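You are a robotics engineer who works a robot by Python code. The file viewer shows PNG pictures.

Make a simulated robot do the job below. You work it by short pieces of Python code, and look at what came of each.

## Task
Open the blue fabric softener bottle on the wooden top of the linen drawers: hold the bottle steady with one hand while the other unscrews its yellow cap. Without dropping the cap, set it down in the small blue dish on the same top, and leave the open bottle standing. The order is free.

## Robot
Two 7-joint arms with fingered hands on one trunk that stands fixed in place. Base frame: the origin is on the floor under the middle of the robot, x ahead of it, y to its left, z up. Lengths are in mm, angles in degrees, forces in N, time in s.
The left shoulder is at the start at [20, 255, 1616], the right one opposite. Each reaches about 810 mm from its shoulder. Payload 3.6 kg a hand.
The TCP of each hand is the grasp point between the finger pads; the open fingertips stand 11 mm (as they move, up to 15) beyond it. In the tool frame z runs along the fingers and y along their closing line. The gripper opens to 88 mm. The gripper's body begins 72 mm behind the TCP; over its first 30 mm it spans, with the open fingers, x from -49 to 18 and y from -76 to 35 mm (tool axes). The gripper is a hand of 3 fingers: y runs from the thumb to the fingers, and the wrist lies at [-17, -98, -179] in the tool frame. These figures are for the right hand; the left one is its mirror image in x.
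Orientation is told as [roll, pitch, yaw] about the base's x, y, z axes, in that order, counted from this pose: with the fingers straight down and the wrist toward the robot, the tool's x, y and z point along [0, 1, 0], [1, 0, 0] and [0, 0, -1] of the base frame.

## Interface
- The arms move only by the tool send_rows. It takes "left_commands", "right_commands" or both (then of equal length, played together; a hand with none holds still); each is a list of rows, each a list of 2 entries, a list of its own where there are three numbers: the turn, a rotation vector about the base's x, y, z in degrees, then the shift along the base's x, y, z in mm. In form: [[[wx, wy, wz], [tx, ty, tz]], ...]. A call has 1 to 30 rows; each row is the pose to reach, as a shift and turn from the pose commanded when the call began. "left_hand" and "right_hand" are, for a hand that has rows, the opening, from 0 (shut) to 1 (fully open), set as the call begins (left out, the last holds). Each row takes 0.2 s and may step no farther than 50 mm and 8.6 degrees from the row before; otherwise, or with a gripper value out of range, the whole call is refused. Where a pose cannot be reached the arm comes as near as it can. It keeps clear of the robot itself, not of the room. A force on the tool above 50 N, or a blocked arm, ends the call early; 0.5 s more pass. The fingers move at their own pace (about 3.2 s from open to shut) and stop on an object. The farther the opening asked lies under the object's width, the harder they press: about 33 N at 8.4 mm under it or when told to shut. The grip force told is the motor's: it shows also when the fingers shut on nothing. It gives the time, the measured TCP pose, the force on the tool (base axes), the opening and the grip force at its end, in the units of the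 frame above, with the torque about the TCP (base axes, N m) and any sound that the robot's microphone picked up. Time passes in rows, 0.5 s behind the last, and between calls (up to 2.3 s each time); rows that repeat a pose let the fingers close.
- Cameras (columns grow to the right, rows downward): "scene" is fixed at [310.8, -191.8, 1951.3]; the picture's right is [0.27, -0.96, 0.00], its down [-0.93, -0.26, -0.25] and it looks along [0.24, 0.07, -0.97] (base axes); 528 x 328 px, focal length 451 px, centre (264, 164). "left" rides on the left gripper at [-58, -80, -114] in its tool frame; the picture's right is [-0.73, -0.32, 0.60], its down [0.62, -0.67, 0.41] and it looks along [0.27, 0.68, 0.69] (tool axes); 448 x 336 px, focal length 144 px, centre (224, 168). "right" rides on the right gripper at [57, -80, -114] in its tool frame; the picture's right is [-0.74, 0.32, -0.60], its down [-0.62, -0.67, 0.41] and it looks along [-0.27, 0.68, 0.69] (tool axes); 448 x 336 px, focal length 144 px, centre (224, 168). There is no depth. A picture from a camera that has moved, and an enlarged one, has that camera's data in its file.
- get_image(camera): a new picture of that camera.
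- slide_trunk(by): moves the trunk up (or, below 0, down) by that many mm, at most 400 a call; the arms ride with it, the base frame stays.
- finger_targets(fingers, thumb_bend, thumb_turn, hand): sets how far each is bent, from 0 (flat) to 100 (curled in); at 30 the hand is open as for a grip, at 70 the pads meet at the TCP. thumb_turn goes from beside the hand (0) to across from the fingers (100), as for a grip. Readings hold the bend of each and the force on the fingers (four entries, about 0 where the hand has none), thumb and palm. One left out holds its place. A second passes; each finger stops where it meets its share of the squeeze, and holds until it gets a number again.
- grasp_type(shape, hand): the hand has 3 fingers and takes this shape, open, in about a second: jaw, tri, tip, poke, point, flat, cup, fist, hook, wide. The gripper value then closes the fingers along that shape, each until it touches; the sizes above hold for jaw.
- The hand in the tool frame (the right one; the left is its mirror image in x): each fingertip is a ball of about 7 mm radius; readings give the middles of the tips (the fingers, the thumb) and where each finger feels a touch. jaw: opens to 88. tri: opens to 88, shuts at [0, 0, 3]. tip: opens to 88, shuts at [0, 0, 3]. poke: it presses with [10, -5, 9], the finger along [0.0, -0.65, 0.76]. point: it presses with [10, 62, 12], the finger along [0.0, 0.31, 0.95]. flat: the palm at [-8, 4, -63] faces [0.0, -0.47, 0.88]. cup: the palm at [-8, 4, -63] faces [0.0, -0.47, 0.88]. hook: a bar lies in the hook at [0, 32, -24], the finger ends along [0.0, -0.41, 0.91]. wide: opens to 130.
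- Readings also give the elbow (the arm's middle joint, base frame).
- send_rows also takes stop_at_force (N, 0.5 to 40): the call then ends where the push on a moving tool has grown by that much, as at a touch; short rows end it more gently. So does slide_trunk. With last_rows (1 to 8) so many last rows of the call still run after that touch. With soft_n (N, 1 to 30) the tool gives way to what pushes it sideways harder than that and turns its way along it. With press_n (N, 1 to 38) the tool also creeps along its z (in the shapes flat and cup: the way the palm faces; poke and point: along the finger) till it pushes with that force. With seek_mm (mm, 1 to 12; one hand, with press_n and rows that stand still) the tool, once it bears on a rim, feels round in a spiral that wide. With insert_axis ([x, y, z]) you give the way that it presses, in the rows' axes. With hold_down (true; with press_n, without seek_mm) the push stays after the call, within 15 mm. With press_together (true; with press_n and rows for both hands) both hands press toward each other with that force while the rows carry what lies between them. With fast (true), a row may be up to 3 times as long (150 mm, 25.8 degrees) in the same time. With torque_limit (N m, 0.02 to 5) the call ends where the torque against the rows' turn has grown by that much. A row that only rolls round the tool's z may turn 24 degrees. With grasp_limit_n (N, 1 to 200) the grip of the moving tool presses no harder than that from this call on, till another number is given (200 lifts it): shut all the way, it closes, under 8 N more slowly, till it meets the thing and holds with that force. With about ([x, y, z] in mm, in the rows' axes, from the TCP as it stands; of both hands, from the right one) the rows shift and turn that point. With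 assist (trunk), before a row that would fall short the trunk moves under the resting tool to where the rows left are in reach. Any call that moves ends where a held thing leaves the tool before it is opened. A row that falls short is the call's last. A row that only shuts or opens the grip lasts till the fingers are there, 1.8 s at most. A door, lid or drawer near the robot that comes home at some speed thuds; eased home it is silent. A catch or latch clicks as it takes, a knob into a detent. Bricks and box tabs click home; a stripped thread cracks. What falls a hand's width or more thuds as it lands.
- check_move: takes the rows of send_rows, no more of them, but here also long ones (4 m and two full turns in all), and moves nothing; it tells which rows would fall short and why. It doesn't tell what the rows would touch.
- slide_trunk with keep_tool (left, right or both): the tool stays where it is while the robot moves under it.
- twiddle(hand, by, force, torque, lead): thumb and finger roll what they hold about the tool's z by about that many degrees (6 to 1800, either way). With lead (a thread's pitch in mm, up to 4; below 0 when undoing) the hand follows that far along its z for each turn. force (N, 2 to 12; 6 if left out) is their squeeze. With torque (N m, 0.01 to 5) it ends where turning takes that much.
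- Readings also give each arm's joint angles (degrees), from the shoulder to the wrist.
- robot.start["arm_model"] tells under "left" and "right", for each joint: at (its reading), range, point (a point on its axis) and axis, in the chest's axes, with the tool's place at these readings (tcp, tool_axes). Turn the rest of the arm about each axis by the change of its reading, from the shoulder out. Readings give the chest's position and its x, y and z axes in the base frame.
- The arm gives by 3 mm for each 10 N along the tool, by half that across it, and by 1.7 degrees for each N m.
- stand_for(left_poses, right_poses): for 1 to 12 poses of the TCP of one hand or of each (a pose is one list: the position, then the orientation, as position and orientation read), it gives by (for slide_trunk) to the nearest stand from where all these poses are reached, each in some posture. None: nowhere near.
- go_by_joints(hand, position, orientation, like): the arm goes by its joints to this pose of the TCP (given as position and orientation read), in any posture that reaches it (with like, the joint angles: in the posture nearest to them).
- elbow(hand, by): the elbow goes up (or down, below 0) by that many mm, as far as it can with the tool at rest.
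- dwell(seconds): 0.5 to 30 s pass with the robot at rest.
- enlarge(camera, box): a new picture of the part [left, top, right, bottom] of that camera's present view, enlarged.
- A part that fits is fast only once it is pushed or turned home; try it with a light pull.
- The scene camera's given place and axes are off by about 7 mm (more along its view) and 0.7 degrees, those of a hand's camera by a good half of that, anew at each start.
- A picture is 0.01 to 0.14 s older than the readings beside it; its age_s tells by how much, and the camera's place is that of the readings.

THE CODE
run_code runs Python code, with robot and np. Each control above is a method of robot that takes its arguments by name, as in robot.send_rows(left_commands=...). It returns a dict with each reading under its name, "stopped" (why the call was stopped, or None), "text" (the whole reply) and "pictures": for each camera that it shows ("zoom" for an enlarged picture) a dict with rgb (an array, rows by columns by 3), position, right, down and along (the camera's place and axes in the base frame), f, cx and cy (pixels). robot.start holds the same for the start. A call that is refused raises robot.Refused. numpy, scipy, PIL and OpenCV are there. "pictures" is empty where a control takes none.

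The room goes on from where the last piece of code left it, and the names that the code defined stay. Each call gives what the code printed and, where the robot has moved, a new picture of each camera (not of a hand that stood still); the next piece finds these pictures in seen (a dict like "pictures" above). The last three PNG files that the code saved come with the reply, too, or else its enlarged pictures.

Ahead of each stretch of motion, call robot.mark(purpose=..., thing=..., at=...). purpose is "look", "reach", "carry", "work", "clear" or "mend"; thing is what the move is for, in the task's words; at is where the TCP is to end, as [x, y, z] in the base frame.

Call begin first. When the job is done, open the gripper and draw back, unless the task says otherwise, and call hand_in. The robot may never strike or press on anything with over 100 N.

Request:
begin()

```text
The code runs in /workdir/runs/start0.
time_s: 0.0
left_position: [472.7, 70.2, 1406.4]
left_orientation: [0.0, 0.1, -0.1]
left_wrist_force: [-0.1, -0.8, 0.1]
left_moment: [0.01, -0.01, -0.02]
left_width: 87.6
left_grip_force: 0.1
left_shape: jaw
left_bend: [30.0, 30.0, 97.0]
left_finger forces: [0.1, 0.0, 0.1, 0.1, 0.0, 0.0]
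left_fingertips: [[-9.8, 51.0, 2.8], [9.9, 51.9, 2.8], [0.5, -51.2, 1.0]]
left_joint angles: [85.0, 27.2, -89.6, 110.8, 48.3, -86.0, 85.0]
left_elbow: [307.9, 372.2, 1590.0]
right_position: [449.0, -355.8, 1417.0]
right_orientation: [0.0, 0.1, -0.2]
right_wrist_force: [-0.5, 1.2, -0.1]
right_moment: [-0.01, -0.01, -0.04]
right_width: 87.5
right_grip_force: 0.1
right_shape: jaw
right_bend: [30.0, 30.0, 97.0]
right_finger forces: [0.1, 0.1, 0.1, 0.0, 0.1, 0.1]
right_fingertips: [[10.3, 51.2, 3.3], [-10.0, 51.3, 2.7], [-0.6, -51.7, 0.8]]
right_joint angles: [24.1, 37.7, -0.1, 120.6, 37.4, -101.5, 18.6]
right_elbow: [148.3, -442.3, 1401.9]
trunk travel left (down, up): [-757.0, 0.0]
chest position: [3.9, -0.8, 1614.2]
chest axes: [[1.0, -0.0002, -0.0016], [0.0002, 1.0, 0.0006], [0.0016, -0.0006, 1.0]]
at 0 s; pictures: scene, right, left
```

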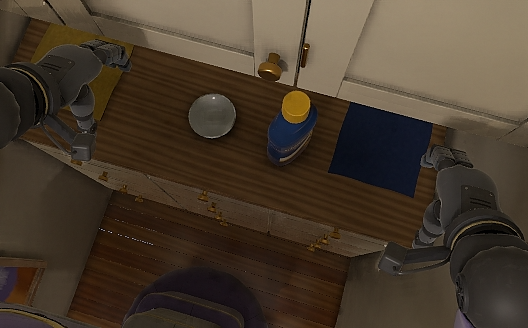

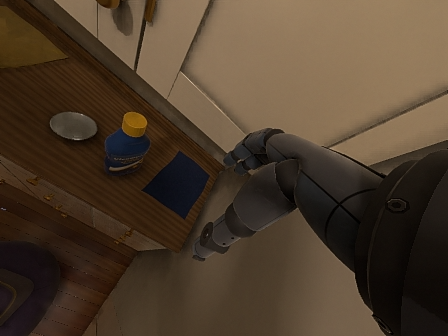

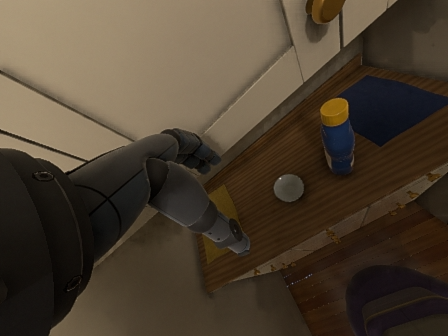

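```python
from PIL import Image
import json
S=robot.start
print(S.keys())
for c,p in S['pictures'].items():
    print(c,{k:(np.round(v,4).tolist() if k!='rgb' else v.shape) for k,v in p.items()})
print(S['arm_model'])
def show(p,name,scale=1):
    im=Image.fromarray(np.asarray(p['rgb']).astype(np.uint8))
    if scale!=1: im=im.resize((int(im.width*scale),int(im.height*scale)),Image.LANCZOS)
    im.save(name)
z1=robot.enlarge(camera='scene',box=[170,70,350,182])
z2=robot.enlarge(camera='right',box=[40,90,170,188])
z3=robot.enlarge(camera='left',box=[260,90,390,210])
for z in (z1,z2,z3):
    p=z['pictures']['zoom'];print({k:(np.round(v,4).tolist() if k!='rgb' else v.shape) for k,v in p.items()})
```

```text
dict_keys(['stopped', 'text', 'time_s', 'left_position', 'left_orientation', 'left_wrist_force', 'left_moment', 'left_width', 'left_grip_force', 'left_shape', 'left_bend', 'left_finger forces', 'left_fingertips', 'left_joint angles', 'left_elbow', 'right_position', 'right_orientation', 'right_wrist_force', 'right_moment', 'right_width', 'right_grip_force', 'right_shape', 'right_bend', 'right_finger forces', 'right_fingertips', 'right_joint angles', 'right_elbow', 'trunk travel left (down, up)', 'chest position', 'chest axes', 'pictures', 'arm_model'])
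scene {'position': [310.8, -191.8, 1951.3], 'right': [0.2663, -0.9639, 0.0], 'down': [-0.9333, -0.2579, -0.2501], 'along': [0.2411, 0.0666, -0.9682], 'f': 450.6, 'cx': 264.0, 'cy': 164.0, 'age_s': 0.088, 'rgb': (328, 528, 3)}
right {'position': [370.5, -298.5, 1529.9], 'right': [0.3193, -0.7359, 0.5971], 'down': [-0.6672, -0.622, -0.4099], 'along': [0.6731, -0.2675, -0.6895], 'f': 144.3, 'cx': 224.0, 'cy': 168.0, 'age_s': 0.04, 'rgb': (336, 448, 3)}
left {'position': [392.2, 13.7, 1520.9], 'right': [-0.3184, -0.7352, -0.5984], 'down': [-0.667, 0.6223, -0.4096], 'along': [0.6736, 0.2687, -0.6885], 'f': 144.3, 'cx': 224.0, 'cy': 168.0, 'age_s': 0.023, 'rgb': (336, 448, 3)}
{'left': {'at': [85.0, 27.23, -89.6, 110.83, 48.32, -86.02, 85.02], 'range': [[-66.0, 170.0], [-23.0, 147.0], [-147.0, 147.0], [2.0, 144.0], [-164.0, 164.0], [-115.0, 115.0], [-172.0, 172.0]], 'point': [[15.9, 187.5, 0.7], [15.9, 255.6, 0.7], [98.9, 298.4, -6.4], [305.7, 372.4, -23.8], [344.8, 284.1, -26.4], [366.7, 89.5, -26.8], [399.9, 89.5, -70.7]], 'axis': [[0.0, -1.0, 0.0006], [0.0846, 0.0006, 0.9964], [-0.886, -0.4575, 0.0755], [-0.0814, -0.0068, -0.9967], [-0.1117, 0.9937, 0.0024], [-0.7938, -0.0878, -0.6018], [-0.6041, 0.0, 0.7969]], 'slides': [False, False, False, False, False, False, False], 'tcp': [465.1, 72.7, -205.5], 'tool_axes': [[-0.0007, 1.0, -0.0006], [1.0, 0.0007, 0.0029], [0.0029, -0.0006, -1.0]]}, 'right': {'at': [24.11, 37.71, -0.08, 120.59, 37.45, -101.52, 18.6], 'range': [[-66.0, 170.0], [-23.0, 147.0], [-147.0, 147.0], [2.0, 144.0], [-164.0, 164.0], [-115.0, 115.0], [-172.0, 172.0]], 'point': [[15.9, -185.6, 0.9], [15.9, -253.6, 1.0], [46.4, -310.9, -66.5], [143.9, -444.6, -212.0], [222.7, -431.1, -157.7], [344.1, -369.9, -16.7], [377.3, -369.9, -60.5]], 'axis': [[0.0, -1.0, 0.0006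], [-0.9117, -0.0002, -0.4108], [0.325, -0.6121, -0.7209], [-0.25, -0.7908, 0.5587], [0.6197, 0.3126, 0.7199], [0.2538, -0.9478, 0.1931], [0.6039, -0.0007, -0.7971]], 'slides': [False, False, False, False, False, False, False], 'tcp': [442.4, -353.3, -195.4], 'tool_axes': [[0.0005, 1.0, -0.0005], [1.0, -0.0005, 0.0026], [0.0026, -0.0005, -1.0]]}}
{'position': [310.8, -191.8, 1951.3], 'right': [0.2663, -0.9639, 0.0], 'down': [-0.9333, -0.2579, -0.2501], 'along': [0.2411, 0.0666, -0.9682], 'f': 1319.6, 'cx': 275.7, 'cy': 275.3, 'age_s': 0.088, 'rgb': (328, 528, 3)}
{'position': [370.5, -298.5, 1529.9], 'right': [0.3193, -0.7359, 0.5971], 'down': [-0.6672, -0.622, -0.4099], 'along': [0.6731, -0.2675, -0.6895], 'f': 494.7, 'cx': 632.0, 'cy': 267.4, 'age_s': 0.04, 'rgb': (336, 448, 3)}
{'position': [392.2, 13.7, 1520.9], 'right': [-0.3184, -0.7352, -0.5984], 'down': [-0.667, 0.6223, -0.4096], 'along': [0.6736, 0.2687, -0.6885], 'f': 404.0, 'cx': -58.8, 'cy': 218.4, 'age_s': 0.023, 'rgb': (336, 448, 3)}
at 0 s; pictures: 002_zoom.png, 003_zoom.png, 004_zoom.png
```

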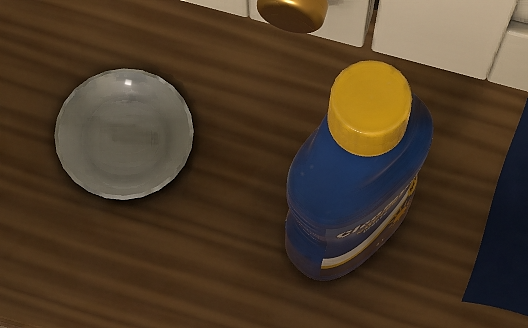

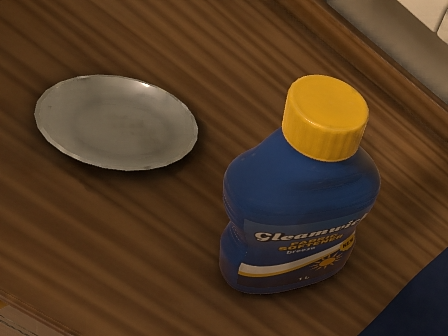

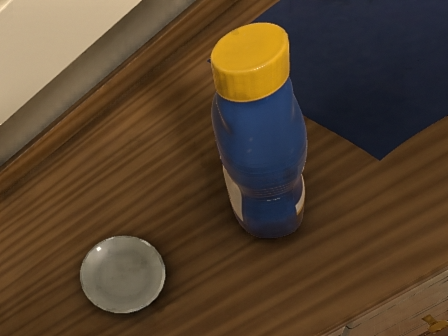

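```python
def ray(p,u,v):
    d=np.array(p['along'])+np.array(p['right'])*(u-p['cx'])/p['f']+np.array(p['down'])*(v-p['cy'])/p['f']
    return np.array(p['position'],float),d/np.linalg.norm(d)
def tri(*rs):
    A=np.zeros((3,3));b=np.zeros(3)
    for o,d in rs:
        M=np.eye(3)-np.outer(d,d);A+=M;b+=M@o
    x=np.linalg.solve(A,b)
    return x.round(1),[round(float(np.linalg.norm(np.cross(x-o,d))),1) for o,d in rs]
def onz(p,u,v,z):
    o,d=ray(p,u,v);return o+d*(z-o[2])/d[2]
def proj(p,X):
    X=np.asarray(X,float)-np.array(p['position'])
    a=X@np.array(p['along'])
    return np.stack([p['cx']+p['f']*(X@np.array(p['right']))/a,p['cy']+p['f']*(X@np.array(p['down']))/a],-1)
Z1,Z2,Z3=[z['pictures']['zoom'] for z in (z1,z2,z3)]
print('cap top',tri(ray(Z1,371,95),ray(Z2,328,101),ray(Z3,250,46)))
print('dish',tri(ray(Z1,124,134),ray(Z2,116,122),ray(Z3,123,274)))
print('cloth corner',tri(ray(Z1,463,301),ray(Z3,381,159)))
P=S['pictures']
print('cloth corner',tri(ray(P['scene'],328,172),ray(P['right'],142,190),ray(P['left'],381,146)))
print('cloth corner2',tri(ray(P['scene'],351,101),ray(P['right'],180,151),ray(P['left'],367,75)))
print('knob',tri(ray(P['scene'],269,71),ray(P['left'],326,7)))
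a=robot.enlarge(camera='scene',box=[250,80,340,172])['pictures']['zoom']
b=robot.enlarge(camera='right',box=[90,105,170,180])['pictures']['zoom']
c=robot.enlarge(camera='left',box=[295,92,380,182])['pictures']['zoom']
show(a,'a.png',2);show(b,'b.png',2);show(c,'c.png',2)
for p in (a,b,c):print(p['f'],p['cx'],p['cy'],p['rgb'].shape)
```

```text
cap top (array([ 616.5, -163.8, 1212.6]), [2.7, 3.6, 2.2])
dish (array([632.4,  26. , 961.7]), [5.1, 6.2, 1.6])
cloth corner (array([ 583.8, -269.9,  938.7]), [1.7, 1.7])
cloth corner (array([ 582.9, -268.9,  943.6]), [0.6, 2.8, 3.0])
cloth corner2 (array([ 659.7, -275. , 1173.2]), [14.1, 11.2, 4.2])
knob (array([ 565. , -126.9, 1423.6]), [3.2, 3.2])
1606.4 153.5 299.5 (328, 528, 3)
646.4 645.1 282.2 (336, 448, 3)
538.6 -199.7 283.7 (336, 448, 3)
at 0 s; pictures: a.png, b.png, c.png
```

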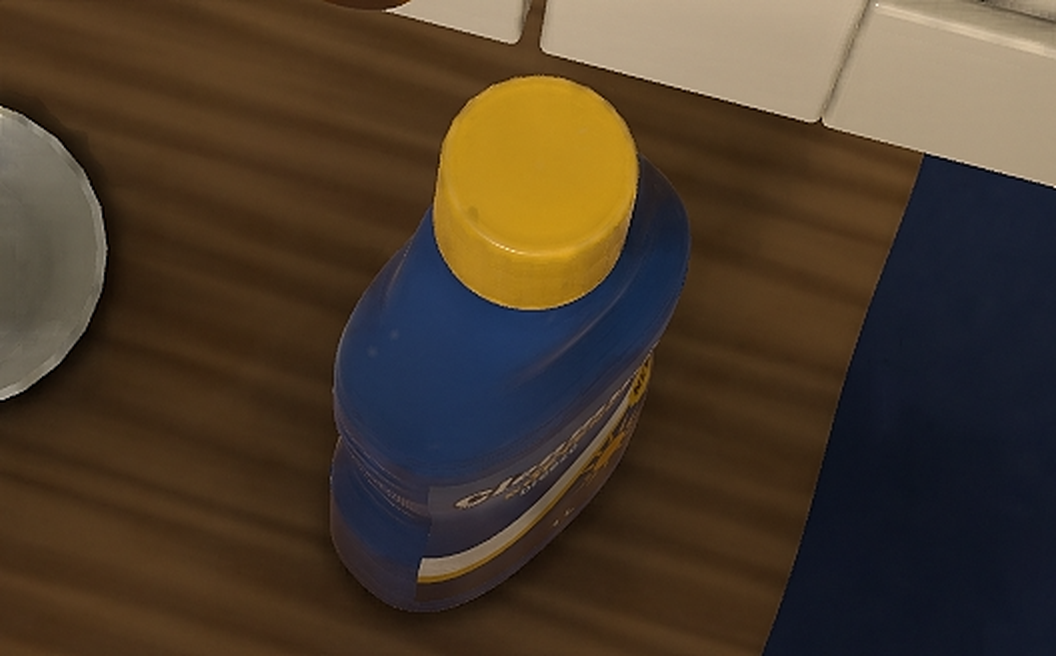

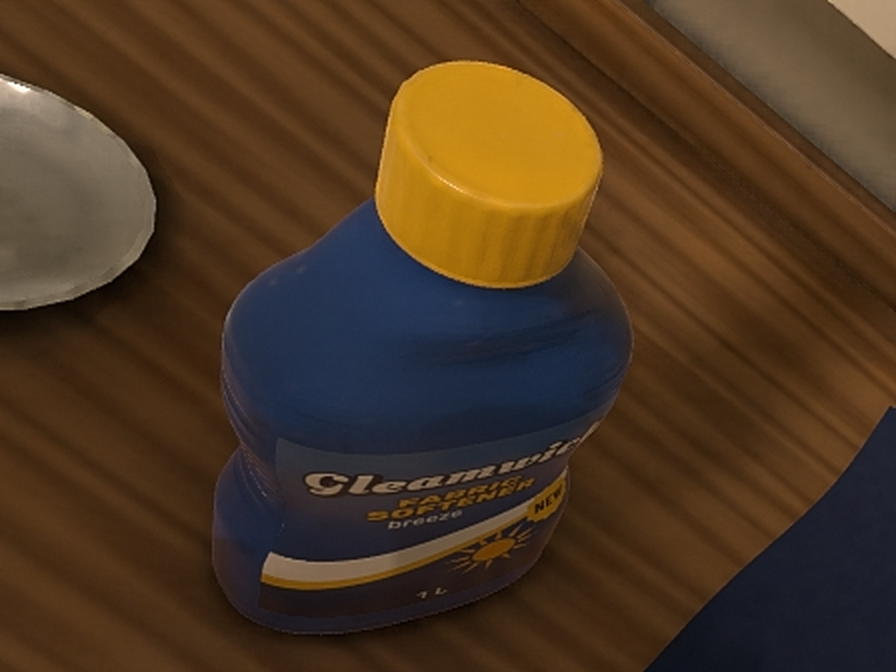

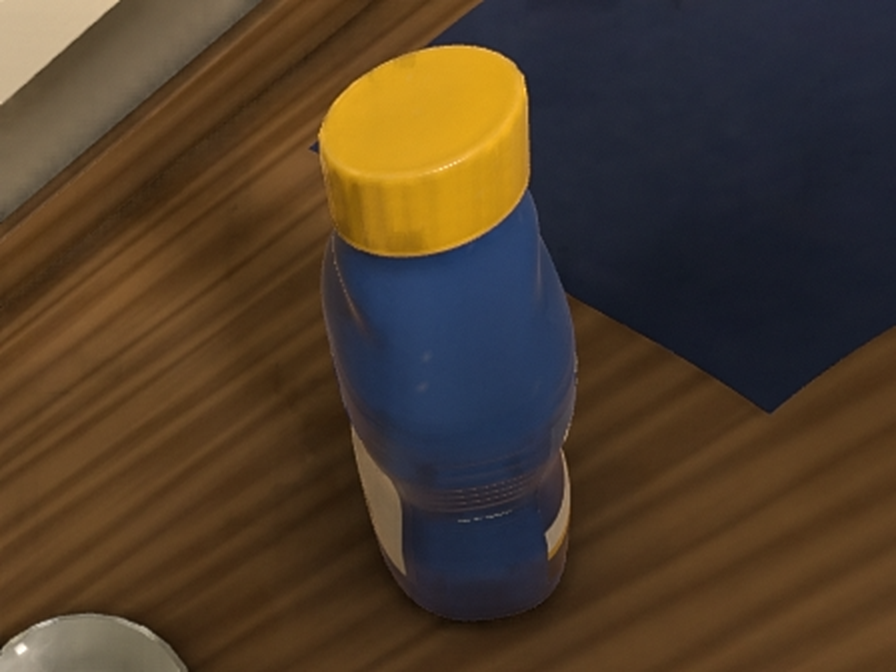

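```python
A0,B0,C0=a,b,c
a=robot.enlarge(camera='scene',box=[230,20,380,120])['pictures']['zoom']
b=robot.enlarge(camera='right',box=[80,0,240,120])['pictures']['zoom']
c=robot.enlarge(camera='left',box=[260,0,420,120])['pictures']['zoom']
show(a,'a.png',2);show(b,'b.png',2);show(c,'c.png',2)
```

```text
at 0 s; pictures: a.png, b.png, c.png
```

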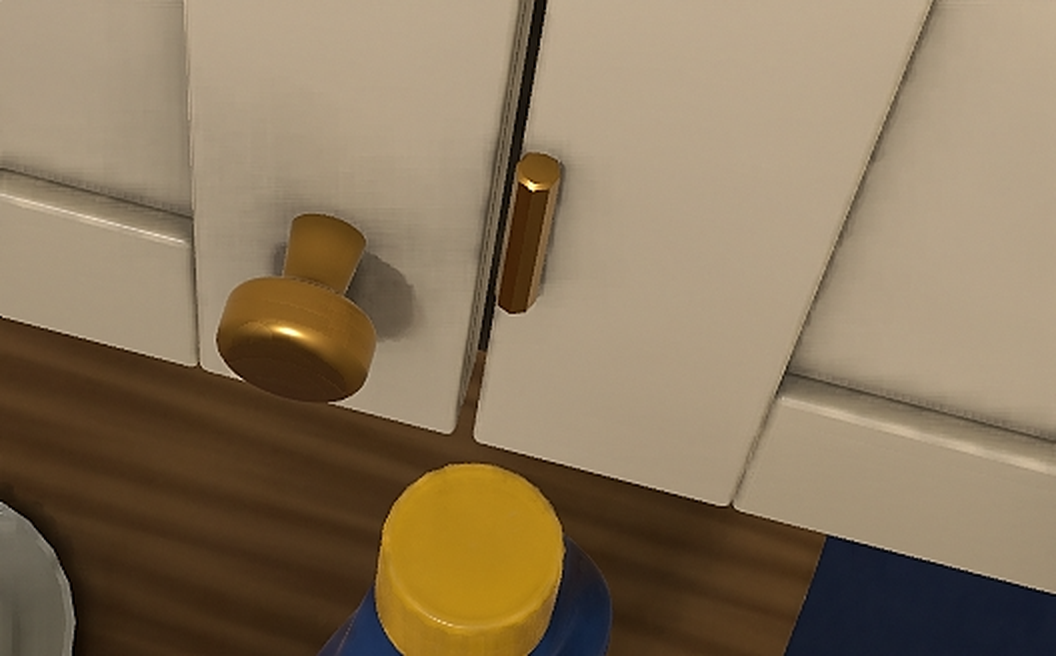

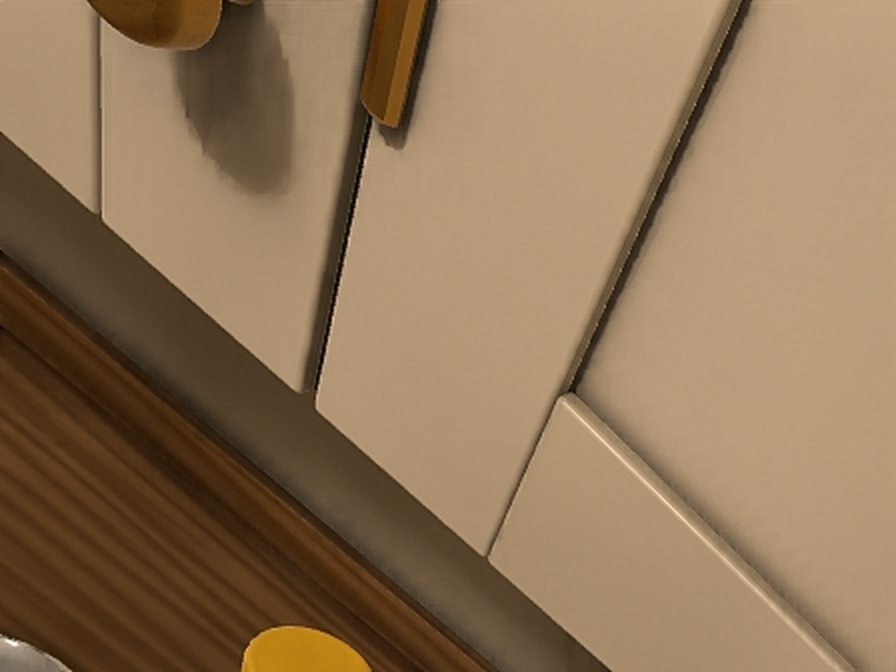

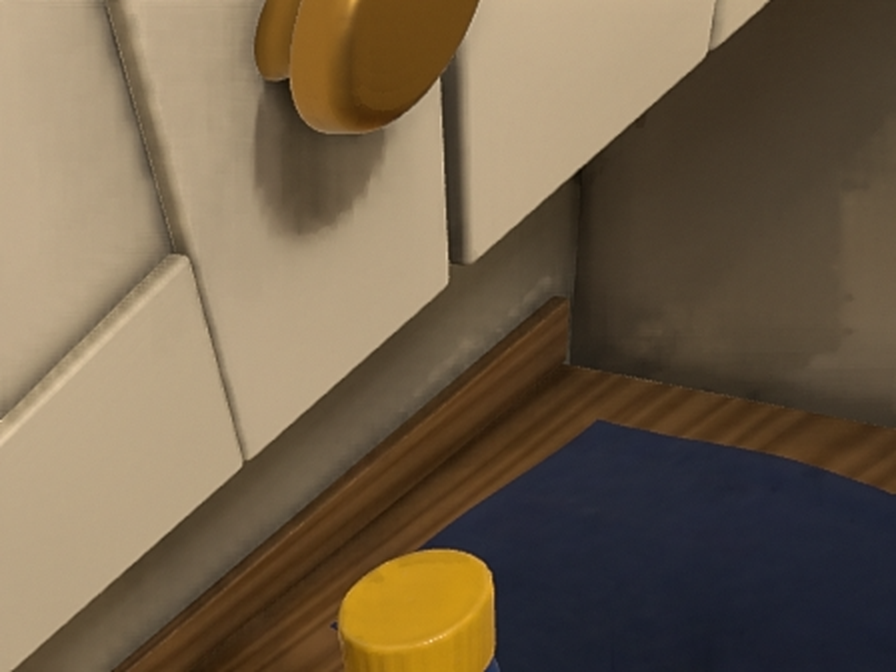

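```python
def r2(p,u,v): return ray(p,u/2,v/2)
print(tri(r2(a,199,366),r2(b,101,215),r2(c,245,462)))
print(tri(r2(a,452,434),r2(b,301,392),r2(c,447,285)))
print(tri(r2(a,475,440),r2(b,317,408),r2(c,470,263)))
print(tri(r2(a,732,506),r2(b,488,557),r2(c,711,51)))
print('back right corner',onz(c,570/2,364/2,940))
for uv in [(20,140),(200,190),(400,242),(432,190),(447,140),(37,20),(415,197),(328,172),(100,120),(130,47)]:
    print(uv,onz(P['scene'],*uv,940).round())
for uv in [(177,251),(222,168),(0,163)]: print('R',uv,onz(P['right'],*uv,940).round())
for uv in [(208,290),(362,65),(447,162)]: print('L',uv,onz(P['left'],*uv,940).round())
show(P['scene'],'a.png',2.5);show(P['right'],'b.png',2.5);show(P['left'],'c.png',2.5)
```

```text
(array([ 585.6,  -99.1, 1349.5]), [3.2, 2.1, 3.2])
(array([ 586.1, -157.3, 1348.6]), [3.5, 1.7, 3.3])
(array([ 585.7, -162.9, 1349. ]), [3.1, 1.9, 3.3])
(array([ 585.9, -221. , 1349. ]), [3.3, 1.7, 3.0])
back right corner [ 899.93973725 -513.20779267  940.        ]
(20, 140) [466. 446. 940.]
(200, 190) [465.   2. 940.]
(400, 242) [ 471. -461.  940.]
(432, 190) [ 606. -508.  940.]
(447, 140) [ 733. -521.  940.]
(37, 20) [772. 531. 940.]
(415, 197) [ 579. -474.  940.]
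(328, 172) [ 584. -270.  940.]
(100, 120) [563. 282. 940.]
(130, 47) [763. 279. 940.]
R (177, 251) [ 468. -502.  940.]
R (222, 168) [ 936. -516.  940.]
R (0, 163) [444.  32. 940.]
L (208, 290) [479. 539. 940.]
L (362, 65) [ 899. -513.  940.]
L (447, 162) [ 468. -311.  940.]
at 0 s; pictures: a.png, b.png, c.png
```

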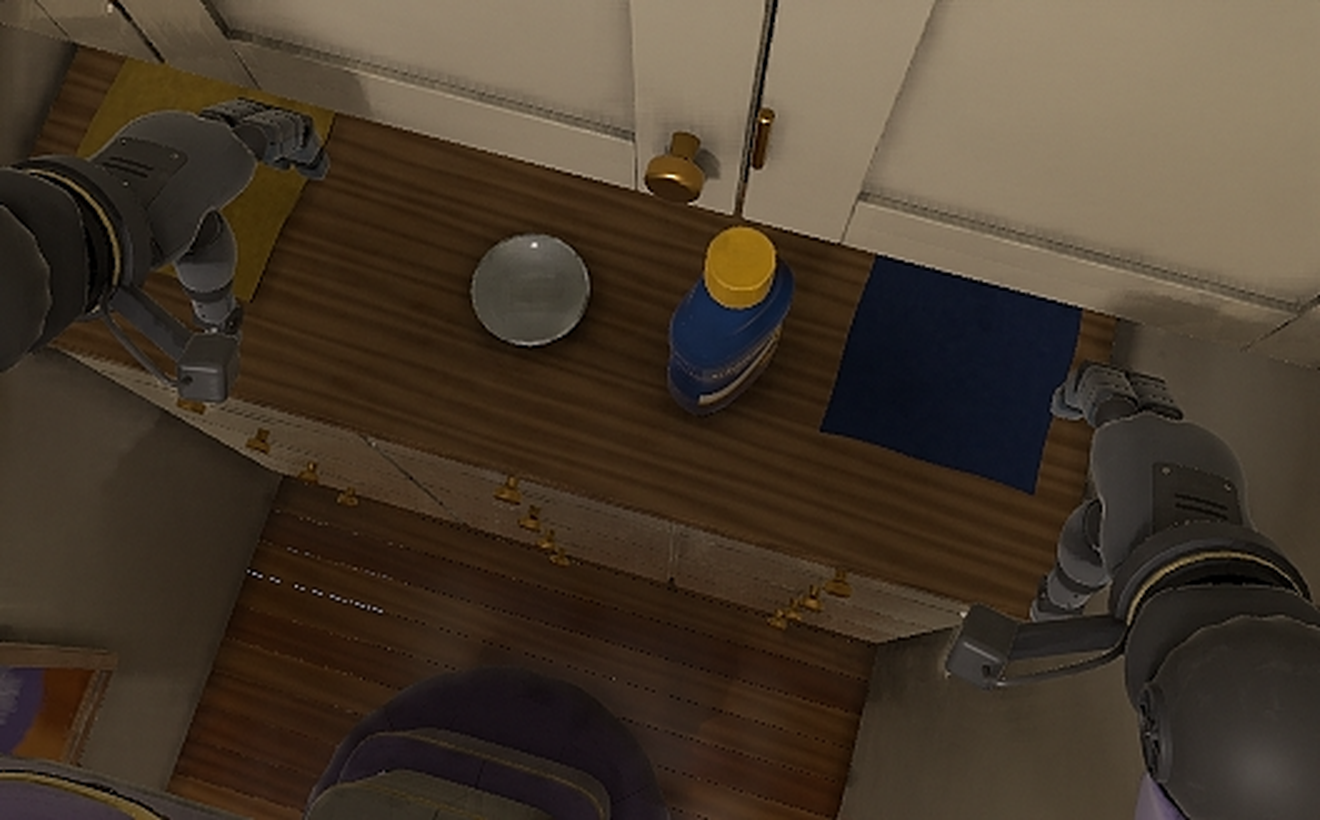

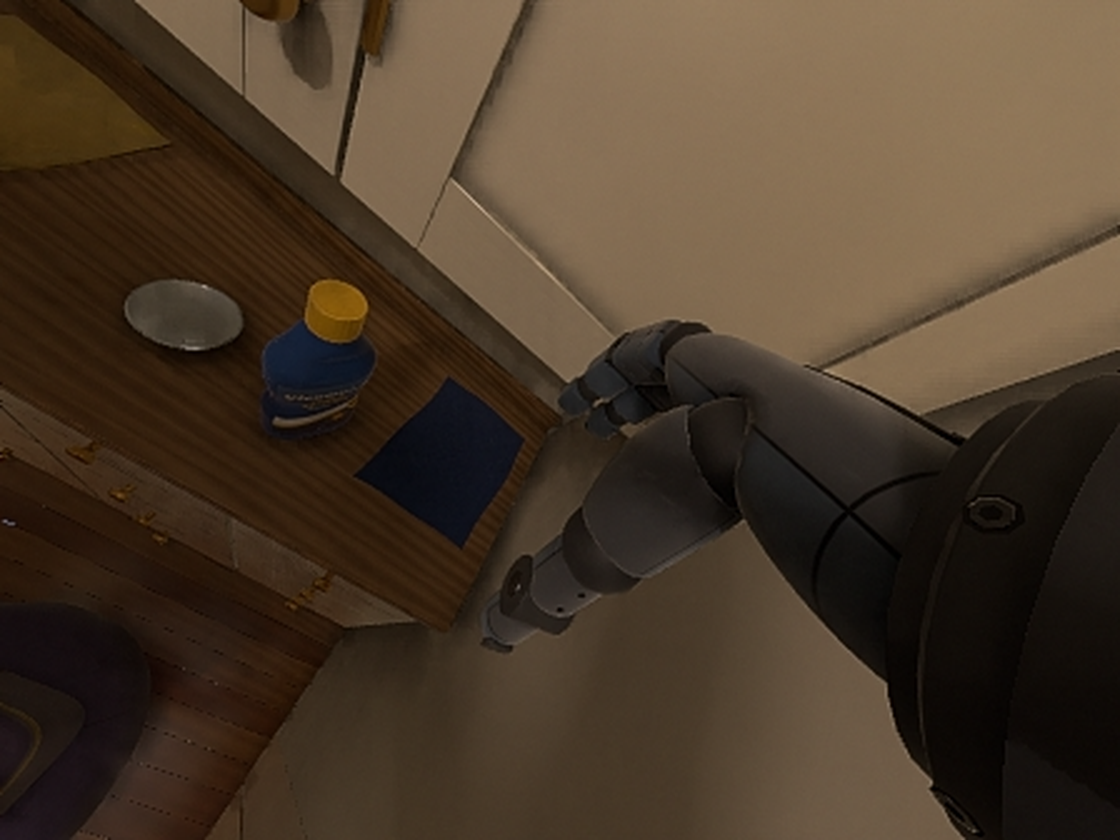

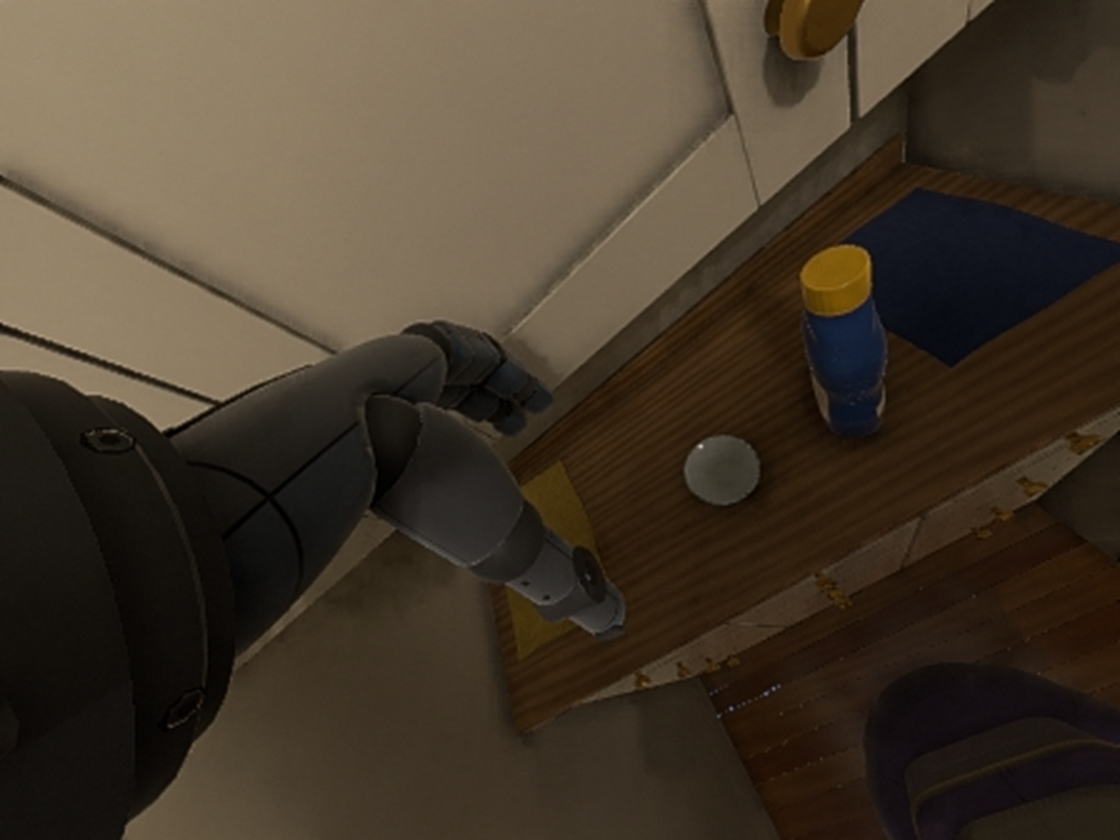

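```python
import cv2
from scipy.optimize import least_squares
from scipy.spatial.transform import Rotation as Rot, Slerp
from scipy.interpolate import PchipInterpolator
from scipy.spatial import ConvexHull
def capmask(p):
    h=cv2.cvtColor(np.asarray(p['rgb']).astype(np.uint8),cv2.COLOR_RGB2HSV)
    m=((h[...,0]>=16)&(h[...,0]<=30)&(h[...,1]>190)&(h[...,2]>95)).astype(np.uint8)
    m=cv2.morphologyEx(m,cv2.MORPH_OPEN,np.ones((3,3),np.uint8))
    cs,_=cv2.findContours(m,cv2.RETR_EXTERNAL,cv2.CHAIN_APPROX_NONE)
    cc=max(cs,key=cv2.contourArea)
    return cv2.convexHull(cc)[:,0,:].astype(float)+0.5
th=np.linspace(0,2*np.pi,72,endpoint=False)
def sd_hull(pts2,q):
    e=ConvexHull(pts2).equations
    return (q@e[:,:2].T+e[:,2]).max(1)
def cyl(x,y,zt,r,h):
    c=np.stack([x+r*np.cos(th),y+r*np.sin(th),0*th],1)
    c2=np.stack([x+(r-1.5)*np.cos(th),y+(r-1.5)*np.sin(th),0*th],1)
    return np.vstack([c2+[0,0,zt],c+[0,0,zt-1.5],c+[0,0,zt-h]])
def adj(p,e):
    R=Rot.from_rotvec(np.radians(e[3:])).as_matrix()
    q=dict(p);q['position']=np.array(p['position'])+e[:3]
    for k in('right','down','along'):q[k]=R@np.array(p[k])
    return q
cams=[A0,B0,C0];outs=[capmask(p) for p in cams]
pts=[[(a,199/2,366/2),(b,101/2,215/2),(c,245/2,462/2)],[(a,452/2,434/2),(b,301/2,392/2),(c,447/2,285/2)],[(a,732/2,506/2),(b,488/2,557/2),(c,711/2,51/2)],
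 [(Z1,124,134),(Z2,117,121),(Z3,123,274)],[(Z1,463,301),(P['right'],142.4,190.4),(Z3,381,159)]]
X0=np.concatenate([tri(*[ray(*o) for o in pt])[0] for pt in pts])
def res(v):
    E=v[5:23].reshape(3,6);X=v[23:].reshape(-1,3);r=[]
    for i in range(3):
        r+=list(sd_hull(proj(adj(cams[i],E[i]),cyl(*v[:5])),outs[i])/1.5)
        s=1 if i==0 else .55
        r+=list(E[i,:3]/(5*s))+list(E[i,3:]/(.45*s))
        for j,pt in enumerate(pts):
            r+=list((proj(adj(pt[i][0],E[i]),X[j])-pt[i][1:])/1.0)
    return np.array(r)
f=least_squares(res,np.r_[616,-164,1212,25,30,np.zeros(18),X0])
print(f.x[:5].round(1),f.cost);E0=f.x[5:23].reshape(3,6);print(E0.round(2));print(f.x[23:].reshape(-1,3).round(1))
CAP=f.x[:5].copy()
ol=[np.array(o)/2 for o in (
[(433,210),(405,247),(370,285),(345,330),(334,375),(334,410),(340,437),(332,475),(330,515),(338,555),(365,590),(400,610),(430,611),(470,598),(520,568),(565,525),(605,478),(635,430),(650,385),(654,350),(672,315),(686,275),(690,235),(682,200),(660,170),(640,155)],
[(375,198),(340,222),(310,248),(270,266),(240,293),(225,325),(222,365),(228,410),(242,445),(222,475),(214,510),(213,555),(222,595),(250,622),(290,633),(340,633),(400,625),(460,610),(510,590),(540,560),(560,520),(569,470),(600,430),(622,385),(633,340),(626,305),(605,272),(580,248)],
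[(333,235),(323,270),(323,310),(333,360),(348,420),(362,480),(378,535),(395,580),(420,608),(460,620),(505,617),(545,600),(565,570),(570,520),(570,480),(563,447),(574,410),(578,365),(570,310),(555,270),(540,235),(531,195)])]
ZT=f.x[-1]-1
zs=np.linspace(ZT+4,CAP[2]-CAP[4],25)
camsA=[adj(cams[i],E0[i]) for i in range(3)]
def sect(v,k):
    ang,n=np.radians(v[0]),v[1];A=v[2:27][k];B=v[27:52][k]
    n=2+(n-2)*np.clip((24-k)/5,0,1)
    x=A*np.sign(np.cos(th))*abs(np.cos(th))**(2/n);y=B*np.sign(np.sin(th))*abs(np.sin(th))**(2/n)
    return np.stack([CAP[0]+x*np.cos(ang)-y*np.sin(ang),CAP[1]+x*np.sin(ang)+y*np.cos(ang),0*x+zs[k]],1)
def res2(v):
    r=[]
    for i in range(3):
        r+=list(np.min([sd_hull(proj(camsA[i],sect(v,k)),ol[i]) for k in range(25)],0))
    r+=list(np.diff(v[2:27],2)*.15)+list(np.diff(v[27:52],2)*.4)+[(v[26]-23)*.3,(v[51]-23)*.3]
    return np.array(r)
a0=np.interp(zs,[940,1000,1040,1090,1130,1182],[55,58,50,58,55,23]);b0=np.interp(zs,[940,1130,1182],[33,33,23])
g=least_squares(res2,np.r_[-40,2.6,a0,b0],max_nfev=40)
print(g.cost,g.x[:2]);print(np.c_[zs,g.x[2:27],g.x[27:]].round(1))
BOT=g.x.copy()
for i,nm in enumerate('abc'):
    im=cv2.resize(np.asarray(cams[i]['rgb']).astype(np.uint8),None,fx=2,fy=2)
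    for k in range(0,25,3): cv2.polylines(im,[(proj(camsA[i],sect(BOT,k))*2).astype(np.int32)],True,(0,255,0),1)
    for q in proj(camsA[i],cyl(*CAP))*2: cv2.circle(im,(int(q[0]),int(q[1])),1,(255,0,0),-1)
    Image.fromarray(im).save(nm+'.png')
```

```text
[ 615.6 -163.4 1213.    24.    35.6] 11.497303631138351
[[ 4.41  2.16  3.86 -0.18  0.38  0.68]
 [ 1.15  0.8  -1.09  0.14 -0.23 -0.14]
 [-2.48 -1.45 -0.08 -0.01  0.06 -0.15]]
[[ 584.3  -99.  1350.8]
 [ 584.6 -156.8 1350.2]
 [ 584.3 -220.2 1351. ]
 [ 628.9   24.8  970. ]
 [ 579.1 -267.6  947.3]]
17.293172516013936 [-30.56161358   2.63404245]
[[ 950.3   55.7   32.7]
 [ 959.8   55.6   33. ]
 [ 969.2   55.9   33.3]
 [ 978.7   56.3   33.8]
 [ 988.2   55.9   33.6]
 [ 997.6   55.3   33.7]
 [1007.1   54.5   33.8]
 [1016.5   52.2   33.2]
 [1026.    49.6   32.6]
 [1035.5   49.5   32.3]
 [1044.9   49.3   32.3]
 [1054.4   50.5   32.8]
 [1063.9   52.7   33.5]
 [1073.3   54.6   33.7]
 [1082.8   55.3   33.7]
 [1092.2   55.7   33.8]
 [1101.7   55.6   33.9]
 [1111.2   55.5   32.9]
 [1120.6   54.    30.6]
 [1130.1   48.8   28.2]
 [1139.5   40.6   26.6]
 [1149.    33.7   26.6]
 [1158.5   25.9   25.8]
 [1167.9   22.8   24.6]
 [1177.4   22.4   23.3]]
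at 0 s; pictures: a.png, b.png, c.png
```

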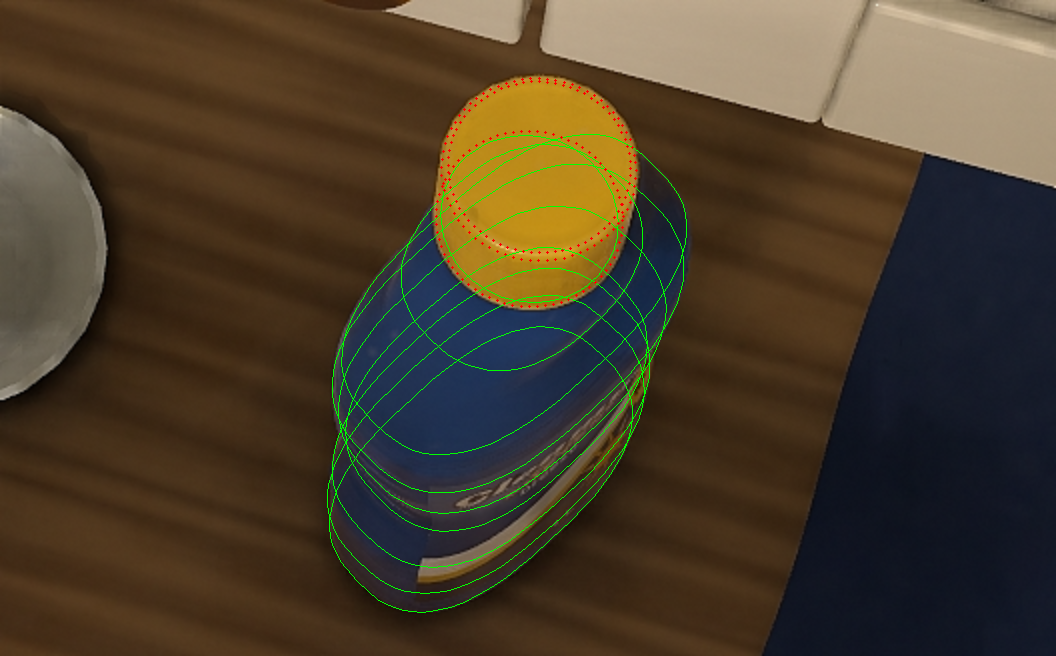

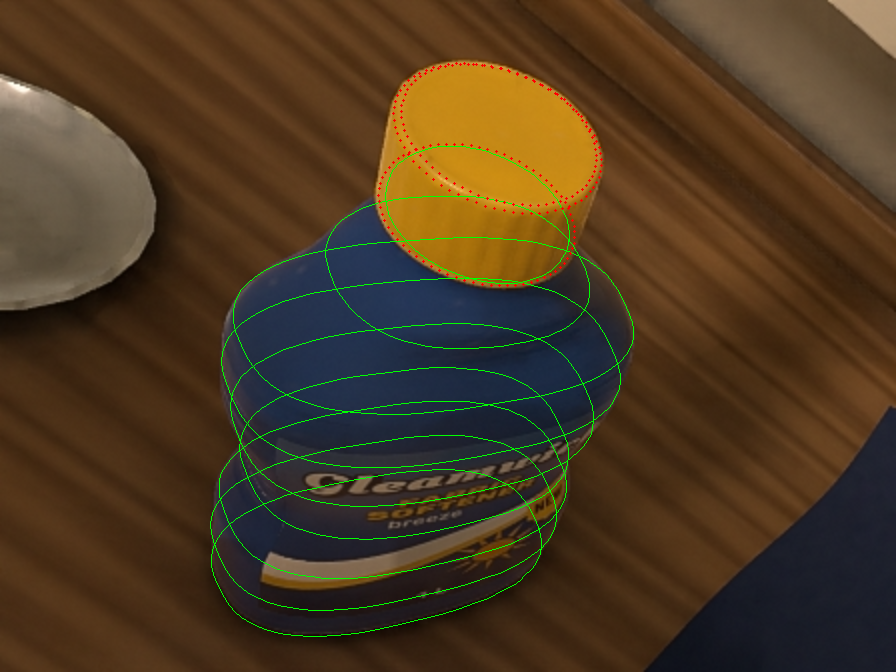

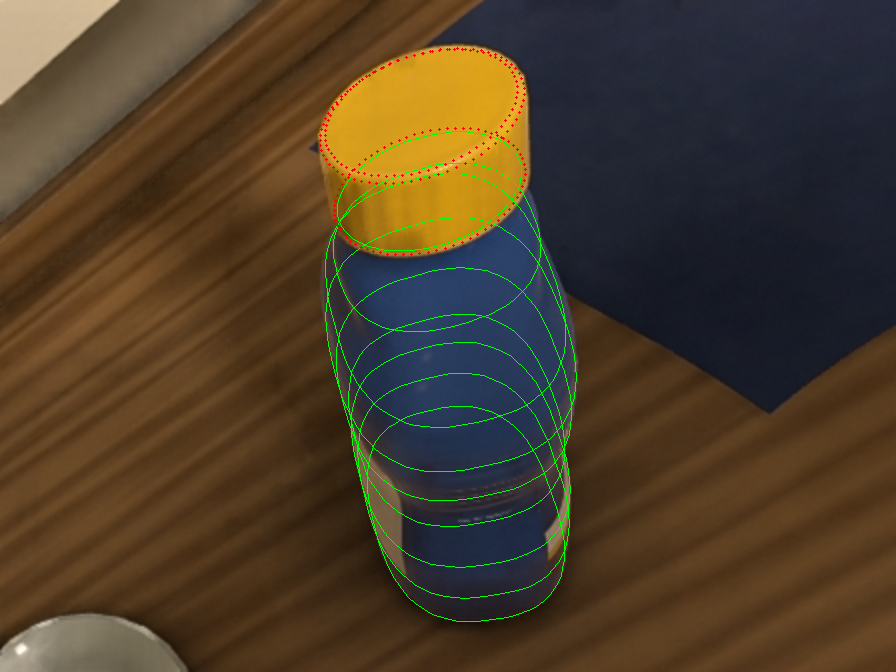

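```python
R0=np.array([[0,1,0],[1,0,0],[0,0,-1.]]).T
def Rz(d):return Rot.from_euler('z',d,degrees=True).as_matrix()
def Ry(d):return Rot.from_euler('y',d,degrees=True).as_matrix()
def Rx(d):return Rot.from_euler('x',d,degrees=True).as_matrix()
def o2R(o):return Rot.from_euler('xyz',o,degrees=True).as_matrix()@R0
def R2o(R):return Rot.from_matrix(R@R0.T).as_euler('xyz',degrees=True)
AM=S['arm_model']
def fk(h,q,chest):
    m=AM[h];R=np.eye(3);t=np.zeros(3);pts=[]
    for i in range(7):
        p=np.array(m['point'][i]);ax=np.array(m['axis'][i]);ax=ax/np.linalg.norm(ax)
        pts.append(R@p+t)
        Ri=Rot.from_rotvec(ax*np.radians(q[i]-m['at'][i])).as_matrix()
        t=R@(p-Ri@p)+t;R=R@Ri
    cp,cR=chest
    return cR@(R@np.array(m['tcp'])+t)+cp,cR@R@np.array(m['tool_axes']).T,np.array(pts)@cR.T+cp
def chest_of(r):return np.array(r['chest position']),np.array(r['chest axes']).T
for h in('left','right'):
    p,R,pp=fk(h,S[h+'_joint angles'],chest_of(S));print(p.round(1),R2o(R).round(1),pp[3].round(),pp[5].round())
def ik(h,p,R,chest,q0,wmid=0.0,wq=0.02):
    rg=np.array(AM[h]['range']);mid=rg.mean(1);half=(rg[:,1]-rg[:,0])/2
    def rs(q):
        pp,RR,_=fk(h,q,chest)
        return np.r_[pp-p,200*Rot.from_matrix(RR@R.T).as_rotvec(),wq*(q-q0),wmid*((q-mid)/half)**3]
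    s=least_squares(rs,np.clip(q0,rg[:,0]+1,rg[:,1]-1),bounds=(rg[:,0],rg[:,1]),max_nfev=50)
    return s.x,np.linalg.norm(s.fun[:6])
def Rleft(ang,dip=0):
    z=np.array([np.cos(np.radians(ang))*np.cos(np.radians(dip)),np.sin(np.radians(ang))*np.cos(np.radians(dip)),-np.sin(np.radians(dip))])
    y=np.array([-np.sin(np.radians(ang)),np.cos(np.radians(ang)),0]);return np.stack([np.cross(y,z),y,z],1)
def Rright(yaw,roll,pitch): return Rz(yaw)@Ry(-pitch)@Rx(roll)@R0
# sphere model of the right hand (tool frame)
W=np.array([-17,-98,-179.]);ax=np.array([0,.604,.797])
HS=[(W,52),(W+ax*30,48),(W+ax*55,46),(W+ax*85,36),(W+ax*115,36),(W+ax*145,33),(np.array([0,45,-45.]),20),(np.array([57,-80,-114.]),28)]
def dcab(c):
    d=np.hypot(max(584-c[0],0),max(1349-c[2],0))
    k=np.linalg.norm(c-np.array([565,-127,1424]))-22
    return min(d,k)
def clear(p,R):return min(dcab(p+R@c)-r for c,r in HS)
pc=np.array([615.6,-163.4,1200+8.])
for roll,pitch in[(0,0),(0,15),(20,0),(20,10),(30,0),(30,10),(45,0),(45,10),(60,0),(90,0)]:
    print(roll,pitch,[(y,round(clear(pc,Rright(y,roll,pitch)))) for y in range(-120,61,15)])
RL=Rleft(-31);pl=np.array([615.6,-163.4,1085])-20*RL[:,2]
print(pl,R2o(RL))
print(robot.stand_for(left_poses=[list(pl)+list(R2o(RL))])['text'])
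print(robot.stand_for(right_poses=[list(pc)+list(R2o(Rright(y,30,10))) for y in(-80,-40,0,20)])['text'])
print(robot.stand_for(right_poses=[[629,25,975]+list(R2o(Rright(0,30,10)))])['text'])
```

```text
[ 468.8   71.7 1408. ] [-0.  -0.1  0. ] [ 310.  371. 1590.] [ 371.   88. 1587.]
[ 446.  -354.  1417.8] [-0.  -0.1 -0. ] [ 147. -445. 1402.] [ 348. -371. 1597.]
0 0 [(-120, -52), (-105, -52), (-90, -52), (-75, -43), (-60, -29), (-45, -22), (-30, -17), (-15, -10), (0, -12), (15, -19), (30, -29), (45, -40), (60, -49)]
0 15 [(-120, -52), (-105, -52), (-90, -52), (-75, -31), (-60, -5), (-45, 10), (-30, 21), (-15, 26), (0, 25), (15, 18), (30, 6), (45, -9), (60, -31)]
20 0 [(-120, -52), (-105, -34), (-90, -14), (-75, -14), (-60, -14), (-45, -7), (-30, 6), (-15, 5), (0, -7), (15, -21), (30, -45), (45, -52), (60, -52)]
20 10 [(-120, -52), (-105, -41), (-90, -7), (-75, 2), (-60, 3), (-45, 14), (-30, 29), (-15, 28), (0, 17), (15, 1), (30, -19), (45, -50), (60, -52)]
30 0 [(-120, -42), (-105, -14), (-90, -14), (-75, -14), (-60, -8), (-45, 5), (-30, 16), (-15, 16), (0, 0), (15, -22), (30, -51), (45, -52), (60, -52)]
30 10 [(-120, -38), (-105, -12), (-90, 2), (-75, 2), (-60, 11), (-45, 26), (-30, 39), (-15, 37), (0, 22), (15, 4), (30, -26), (45, -38), (60, -38)]
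45 0 [(-120, -8), (-105, -8), (-90, -6), (-75, 6), (-60, 20), (-45, 29), (-30, 33), (-15, 32), (0, 17), (15, -14), (30, -26), (45, -26), (60, -26)]
45 10 [(-120, 2), (-105, 8), (-90, 9), (-75, 21), (-60, 36), (-45, 48), (-30, 55), (-15, 54), (0, 38), (15, 12), (30, -7), (45, -7), (60, -7)]
60 0 [(-120, 7), (-105, 10), (-90, 24), (-75, 39), (-60, 49), (-45, 54), (-30, 53), (-15, 45), (0, 32), (15, 16), (30, 7), (45, 7), (60, 7)]
90 0 [(-120, 60), (-105, 74), (-90, 90), (-75, 102), (-60, 108), (-45, 107), (-30, 99), (-15, 85), (0, 69), (15, 58), (30, 56), (45, 56), (60, 56)]
[ 598.45665399 -153.0992385  1085.        ] [-90.   0.  59.]
by: -600.0
by: -300.0
by: -500.0
at 0 s; pictures: scene
```

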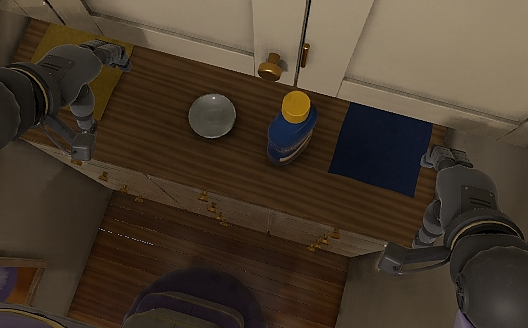

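```python
for ang,dip,z in[(-31,0,1095),(-31,15,1090),(-31,30,1090),(-40,0,1090),(-40,15,1090),(-40,30,1090)]:
    RL=Rleft(ang,dip);pl=np.array([598.5,-153.1,z])
    w=pl+RL@np.array([17,-98,-179])
    print(ang,dip,w.round(),robot.stand_for(left_poses=[list(pl)+list(R2o(RL))])['text'],[round(np.linalg.norm(w-[20,255,1616-d])) for d in(200,300,400,500,600)])
RL=Rleft(-31,0)@np.diag([-1,-1,1]);pl=np.array([598.5,-153.1,1090]);w=pl+RL@np.array([17,-98,-179])
print('flip',w.round(),robot.stand_for(left_poses=[list(pl)+list(R2o(RL))])['text'])
for roll,pitch in[(45,10),(60,0),(90,0)]:
  for y in(-100,-80,-60,-30,0,20):
    R=Rright(y,roll,pitch);w=pc+R@W
    print(roll,pitch,y,w.round(),robot.stand_for(right_poses=[list(pc)+list(R2o(R))])['text'],[round(np.linalg.norm(w-[20,-255,1616-d])) for d in(0,100,200,300,400,500,600)])
```

```text
-31 0 [ 395. -145. 1078.] by: -600.0 [644, 597, 565, 549, 551]
-31 15 [ 396. -146. 1120.] by: -600.0 [624, 584, 558, 550, 559]
-31 30 [ 408. -153. 1165.] by: -500.0 [616, 583, 565, 565, 582]
-40 0 [ 398. -113. 1073.] by: -500.0 [630, 581, 547, 530, 531]
-40 15 [ 400. -114. 1120.] by: -500.0 [607, 565, 538, 530, 540]
-40 30 [ 410. -123. 1165.] by: -500.0 [599, 564, 546, 546, 563]
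flip [ 496.   23. 1107.] by: -500.0
45 10 -100 [ 499.  -25. 1304.] by: -400.0 [617, 573, 543, 532, 539, 564, 605]
45 10 -80 [ 459.  -73. 1304.] by: -200.0 [569, 520, 488, 475, 483, 511, 556]
45 10 -60 [ 437. -132. 1304.] by: -100.0 [536, 484, 449, 435, 444, 474, 522]
45 10 -30 [ 445. -225. 1304.] by: -100.0 [529, 476, 441, 427, 435, 466, 515]
45 10 0 [ 499. -302. 1304.] by: -300.0 [574, 526, 494, 482, 489, 517, 561]
45 10 20 [ 554. -333. 1304.] by: -400.0 [623, 580, 551, 539, 546, 571, 611]
60 0 -100 [ 472.  -38. 1283.] by: -400.0 [602, 552, 518, 502, 505, 528, 567]
60 0 -80 [ 438.  -95. 1283.] by: -200.0 [558, 504, 466, 448, 452, 477, 521]
60 0 -60 [ 425. -160. 1283.] by: -100.0 [533, 477, 437, 417, 421, 448, 494]
60 0 -30 [ 449. -256. 1283.] by: -200.0 [543, 488, 449, 430, 434, 460, 505]
60 0 0 [ 518. -327. 1283.] by: -400.0 [603, 554, 520, 504, 507, 530, 569]
60 0 20 [ 579. -351. 1283.] by: -500.0 [658, 614, 583, 569, 571, 592, 627]
90 0 -100 [ 456.  -36. 1191.] by: -400.0 [647, 587, 538, 504, 489, 494, 519]
90 0 -80 [ 422.  -98. 1191.] by: -400.0 [606, 540, 487, 450, 433, 438, 466]
90 0 -60 [ 412. -168. 1191.] by: -300.0 [584, 516, 460, 420, 402, 408, 438]
90 0 -30 [ 441. -269. 1191.] by: -200.0 [599, 532, 478, 440, 422, 428, 456]
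90 0 0 [ 518. -342. 1191.] by: -400.0 [660, 601, 553, 520, 506, 511, 535]
90 0 20 [ 585. -365. 1191.] by: -600.0 [715, 661, 618, 589, 576, 580, 601]
at 0 s; pictures: scene
```

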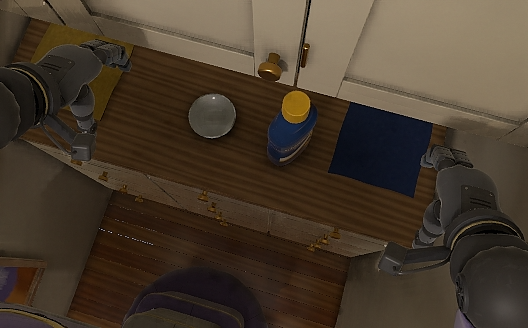

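```python
HS=[(W,38),(W+ax*25,38),(W+ax*50,38),(W+ax*85,30),(W+ax*115,32),(W+ax*145,32),(np.array([8,45,-50.]),16),(np.array([-32,45,-50.]),16),(np.array([60.5,-89,-123.]),24),(np.array([35,-88,-145.]),16),(np.array([8,-30,-75.]),20)]
for h,box,nm in(('right',[360,130,528,328],'a'),('left',[0,20,160,180],'b')):
    z=robot.enlarge(camera='scene',box=box)['pictures']['zoom'];za=adj(z,E0[0])
    im=cv2.resize((255*(np.asarray(z['rgb'])/255.)**.6).astype(np.uint8),None,fx=2.5,fy=2.5)
    p=np.array(S[h+'_position']);R=o2R(S[h+'_orientation'])
    for cc,r in HS:
        cc=cc*([1,1,1] if h=='right' else [-1,1,1]);X=p+R@cc
        d=X-za['position'];d/=np.linalg.norm(d);u=np.cross(d,[1,0,0]);u/=np.linalg.norm(u);v=np.cross(d,u)
        cv2.polylines(im,[(proj(za,X+r*(np.outer(np.cos(th),u)+np.outer(np.sin(th),v)))*2.5).astype(np.int32)],True,(0,255,0),1)
    Image.fromarray(im).save(nm+'.png')
print(onz(P['scene'],350,258,0),onz(P['scene'],334,327,0),onz(P['scene'],113,190,0),onz(P['scene'],68,318,0))
```

```text
[ 496.73425582 -519.13011376    0.        ] [ 209.16344549 -516.99431914    0.        ] [505.42411241 552.33609129   0.        ] [-47.92133246 544.75790059   0.        ]
at 0 s; pictures: a.png, b.png
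```

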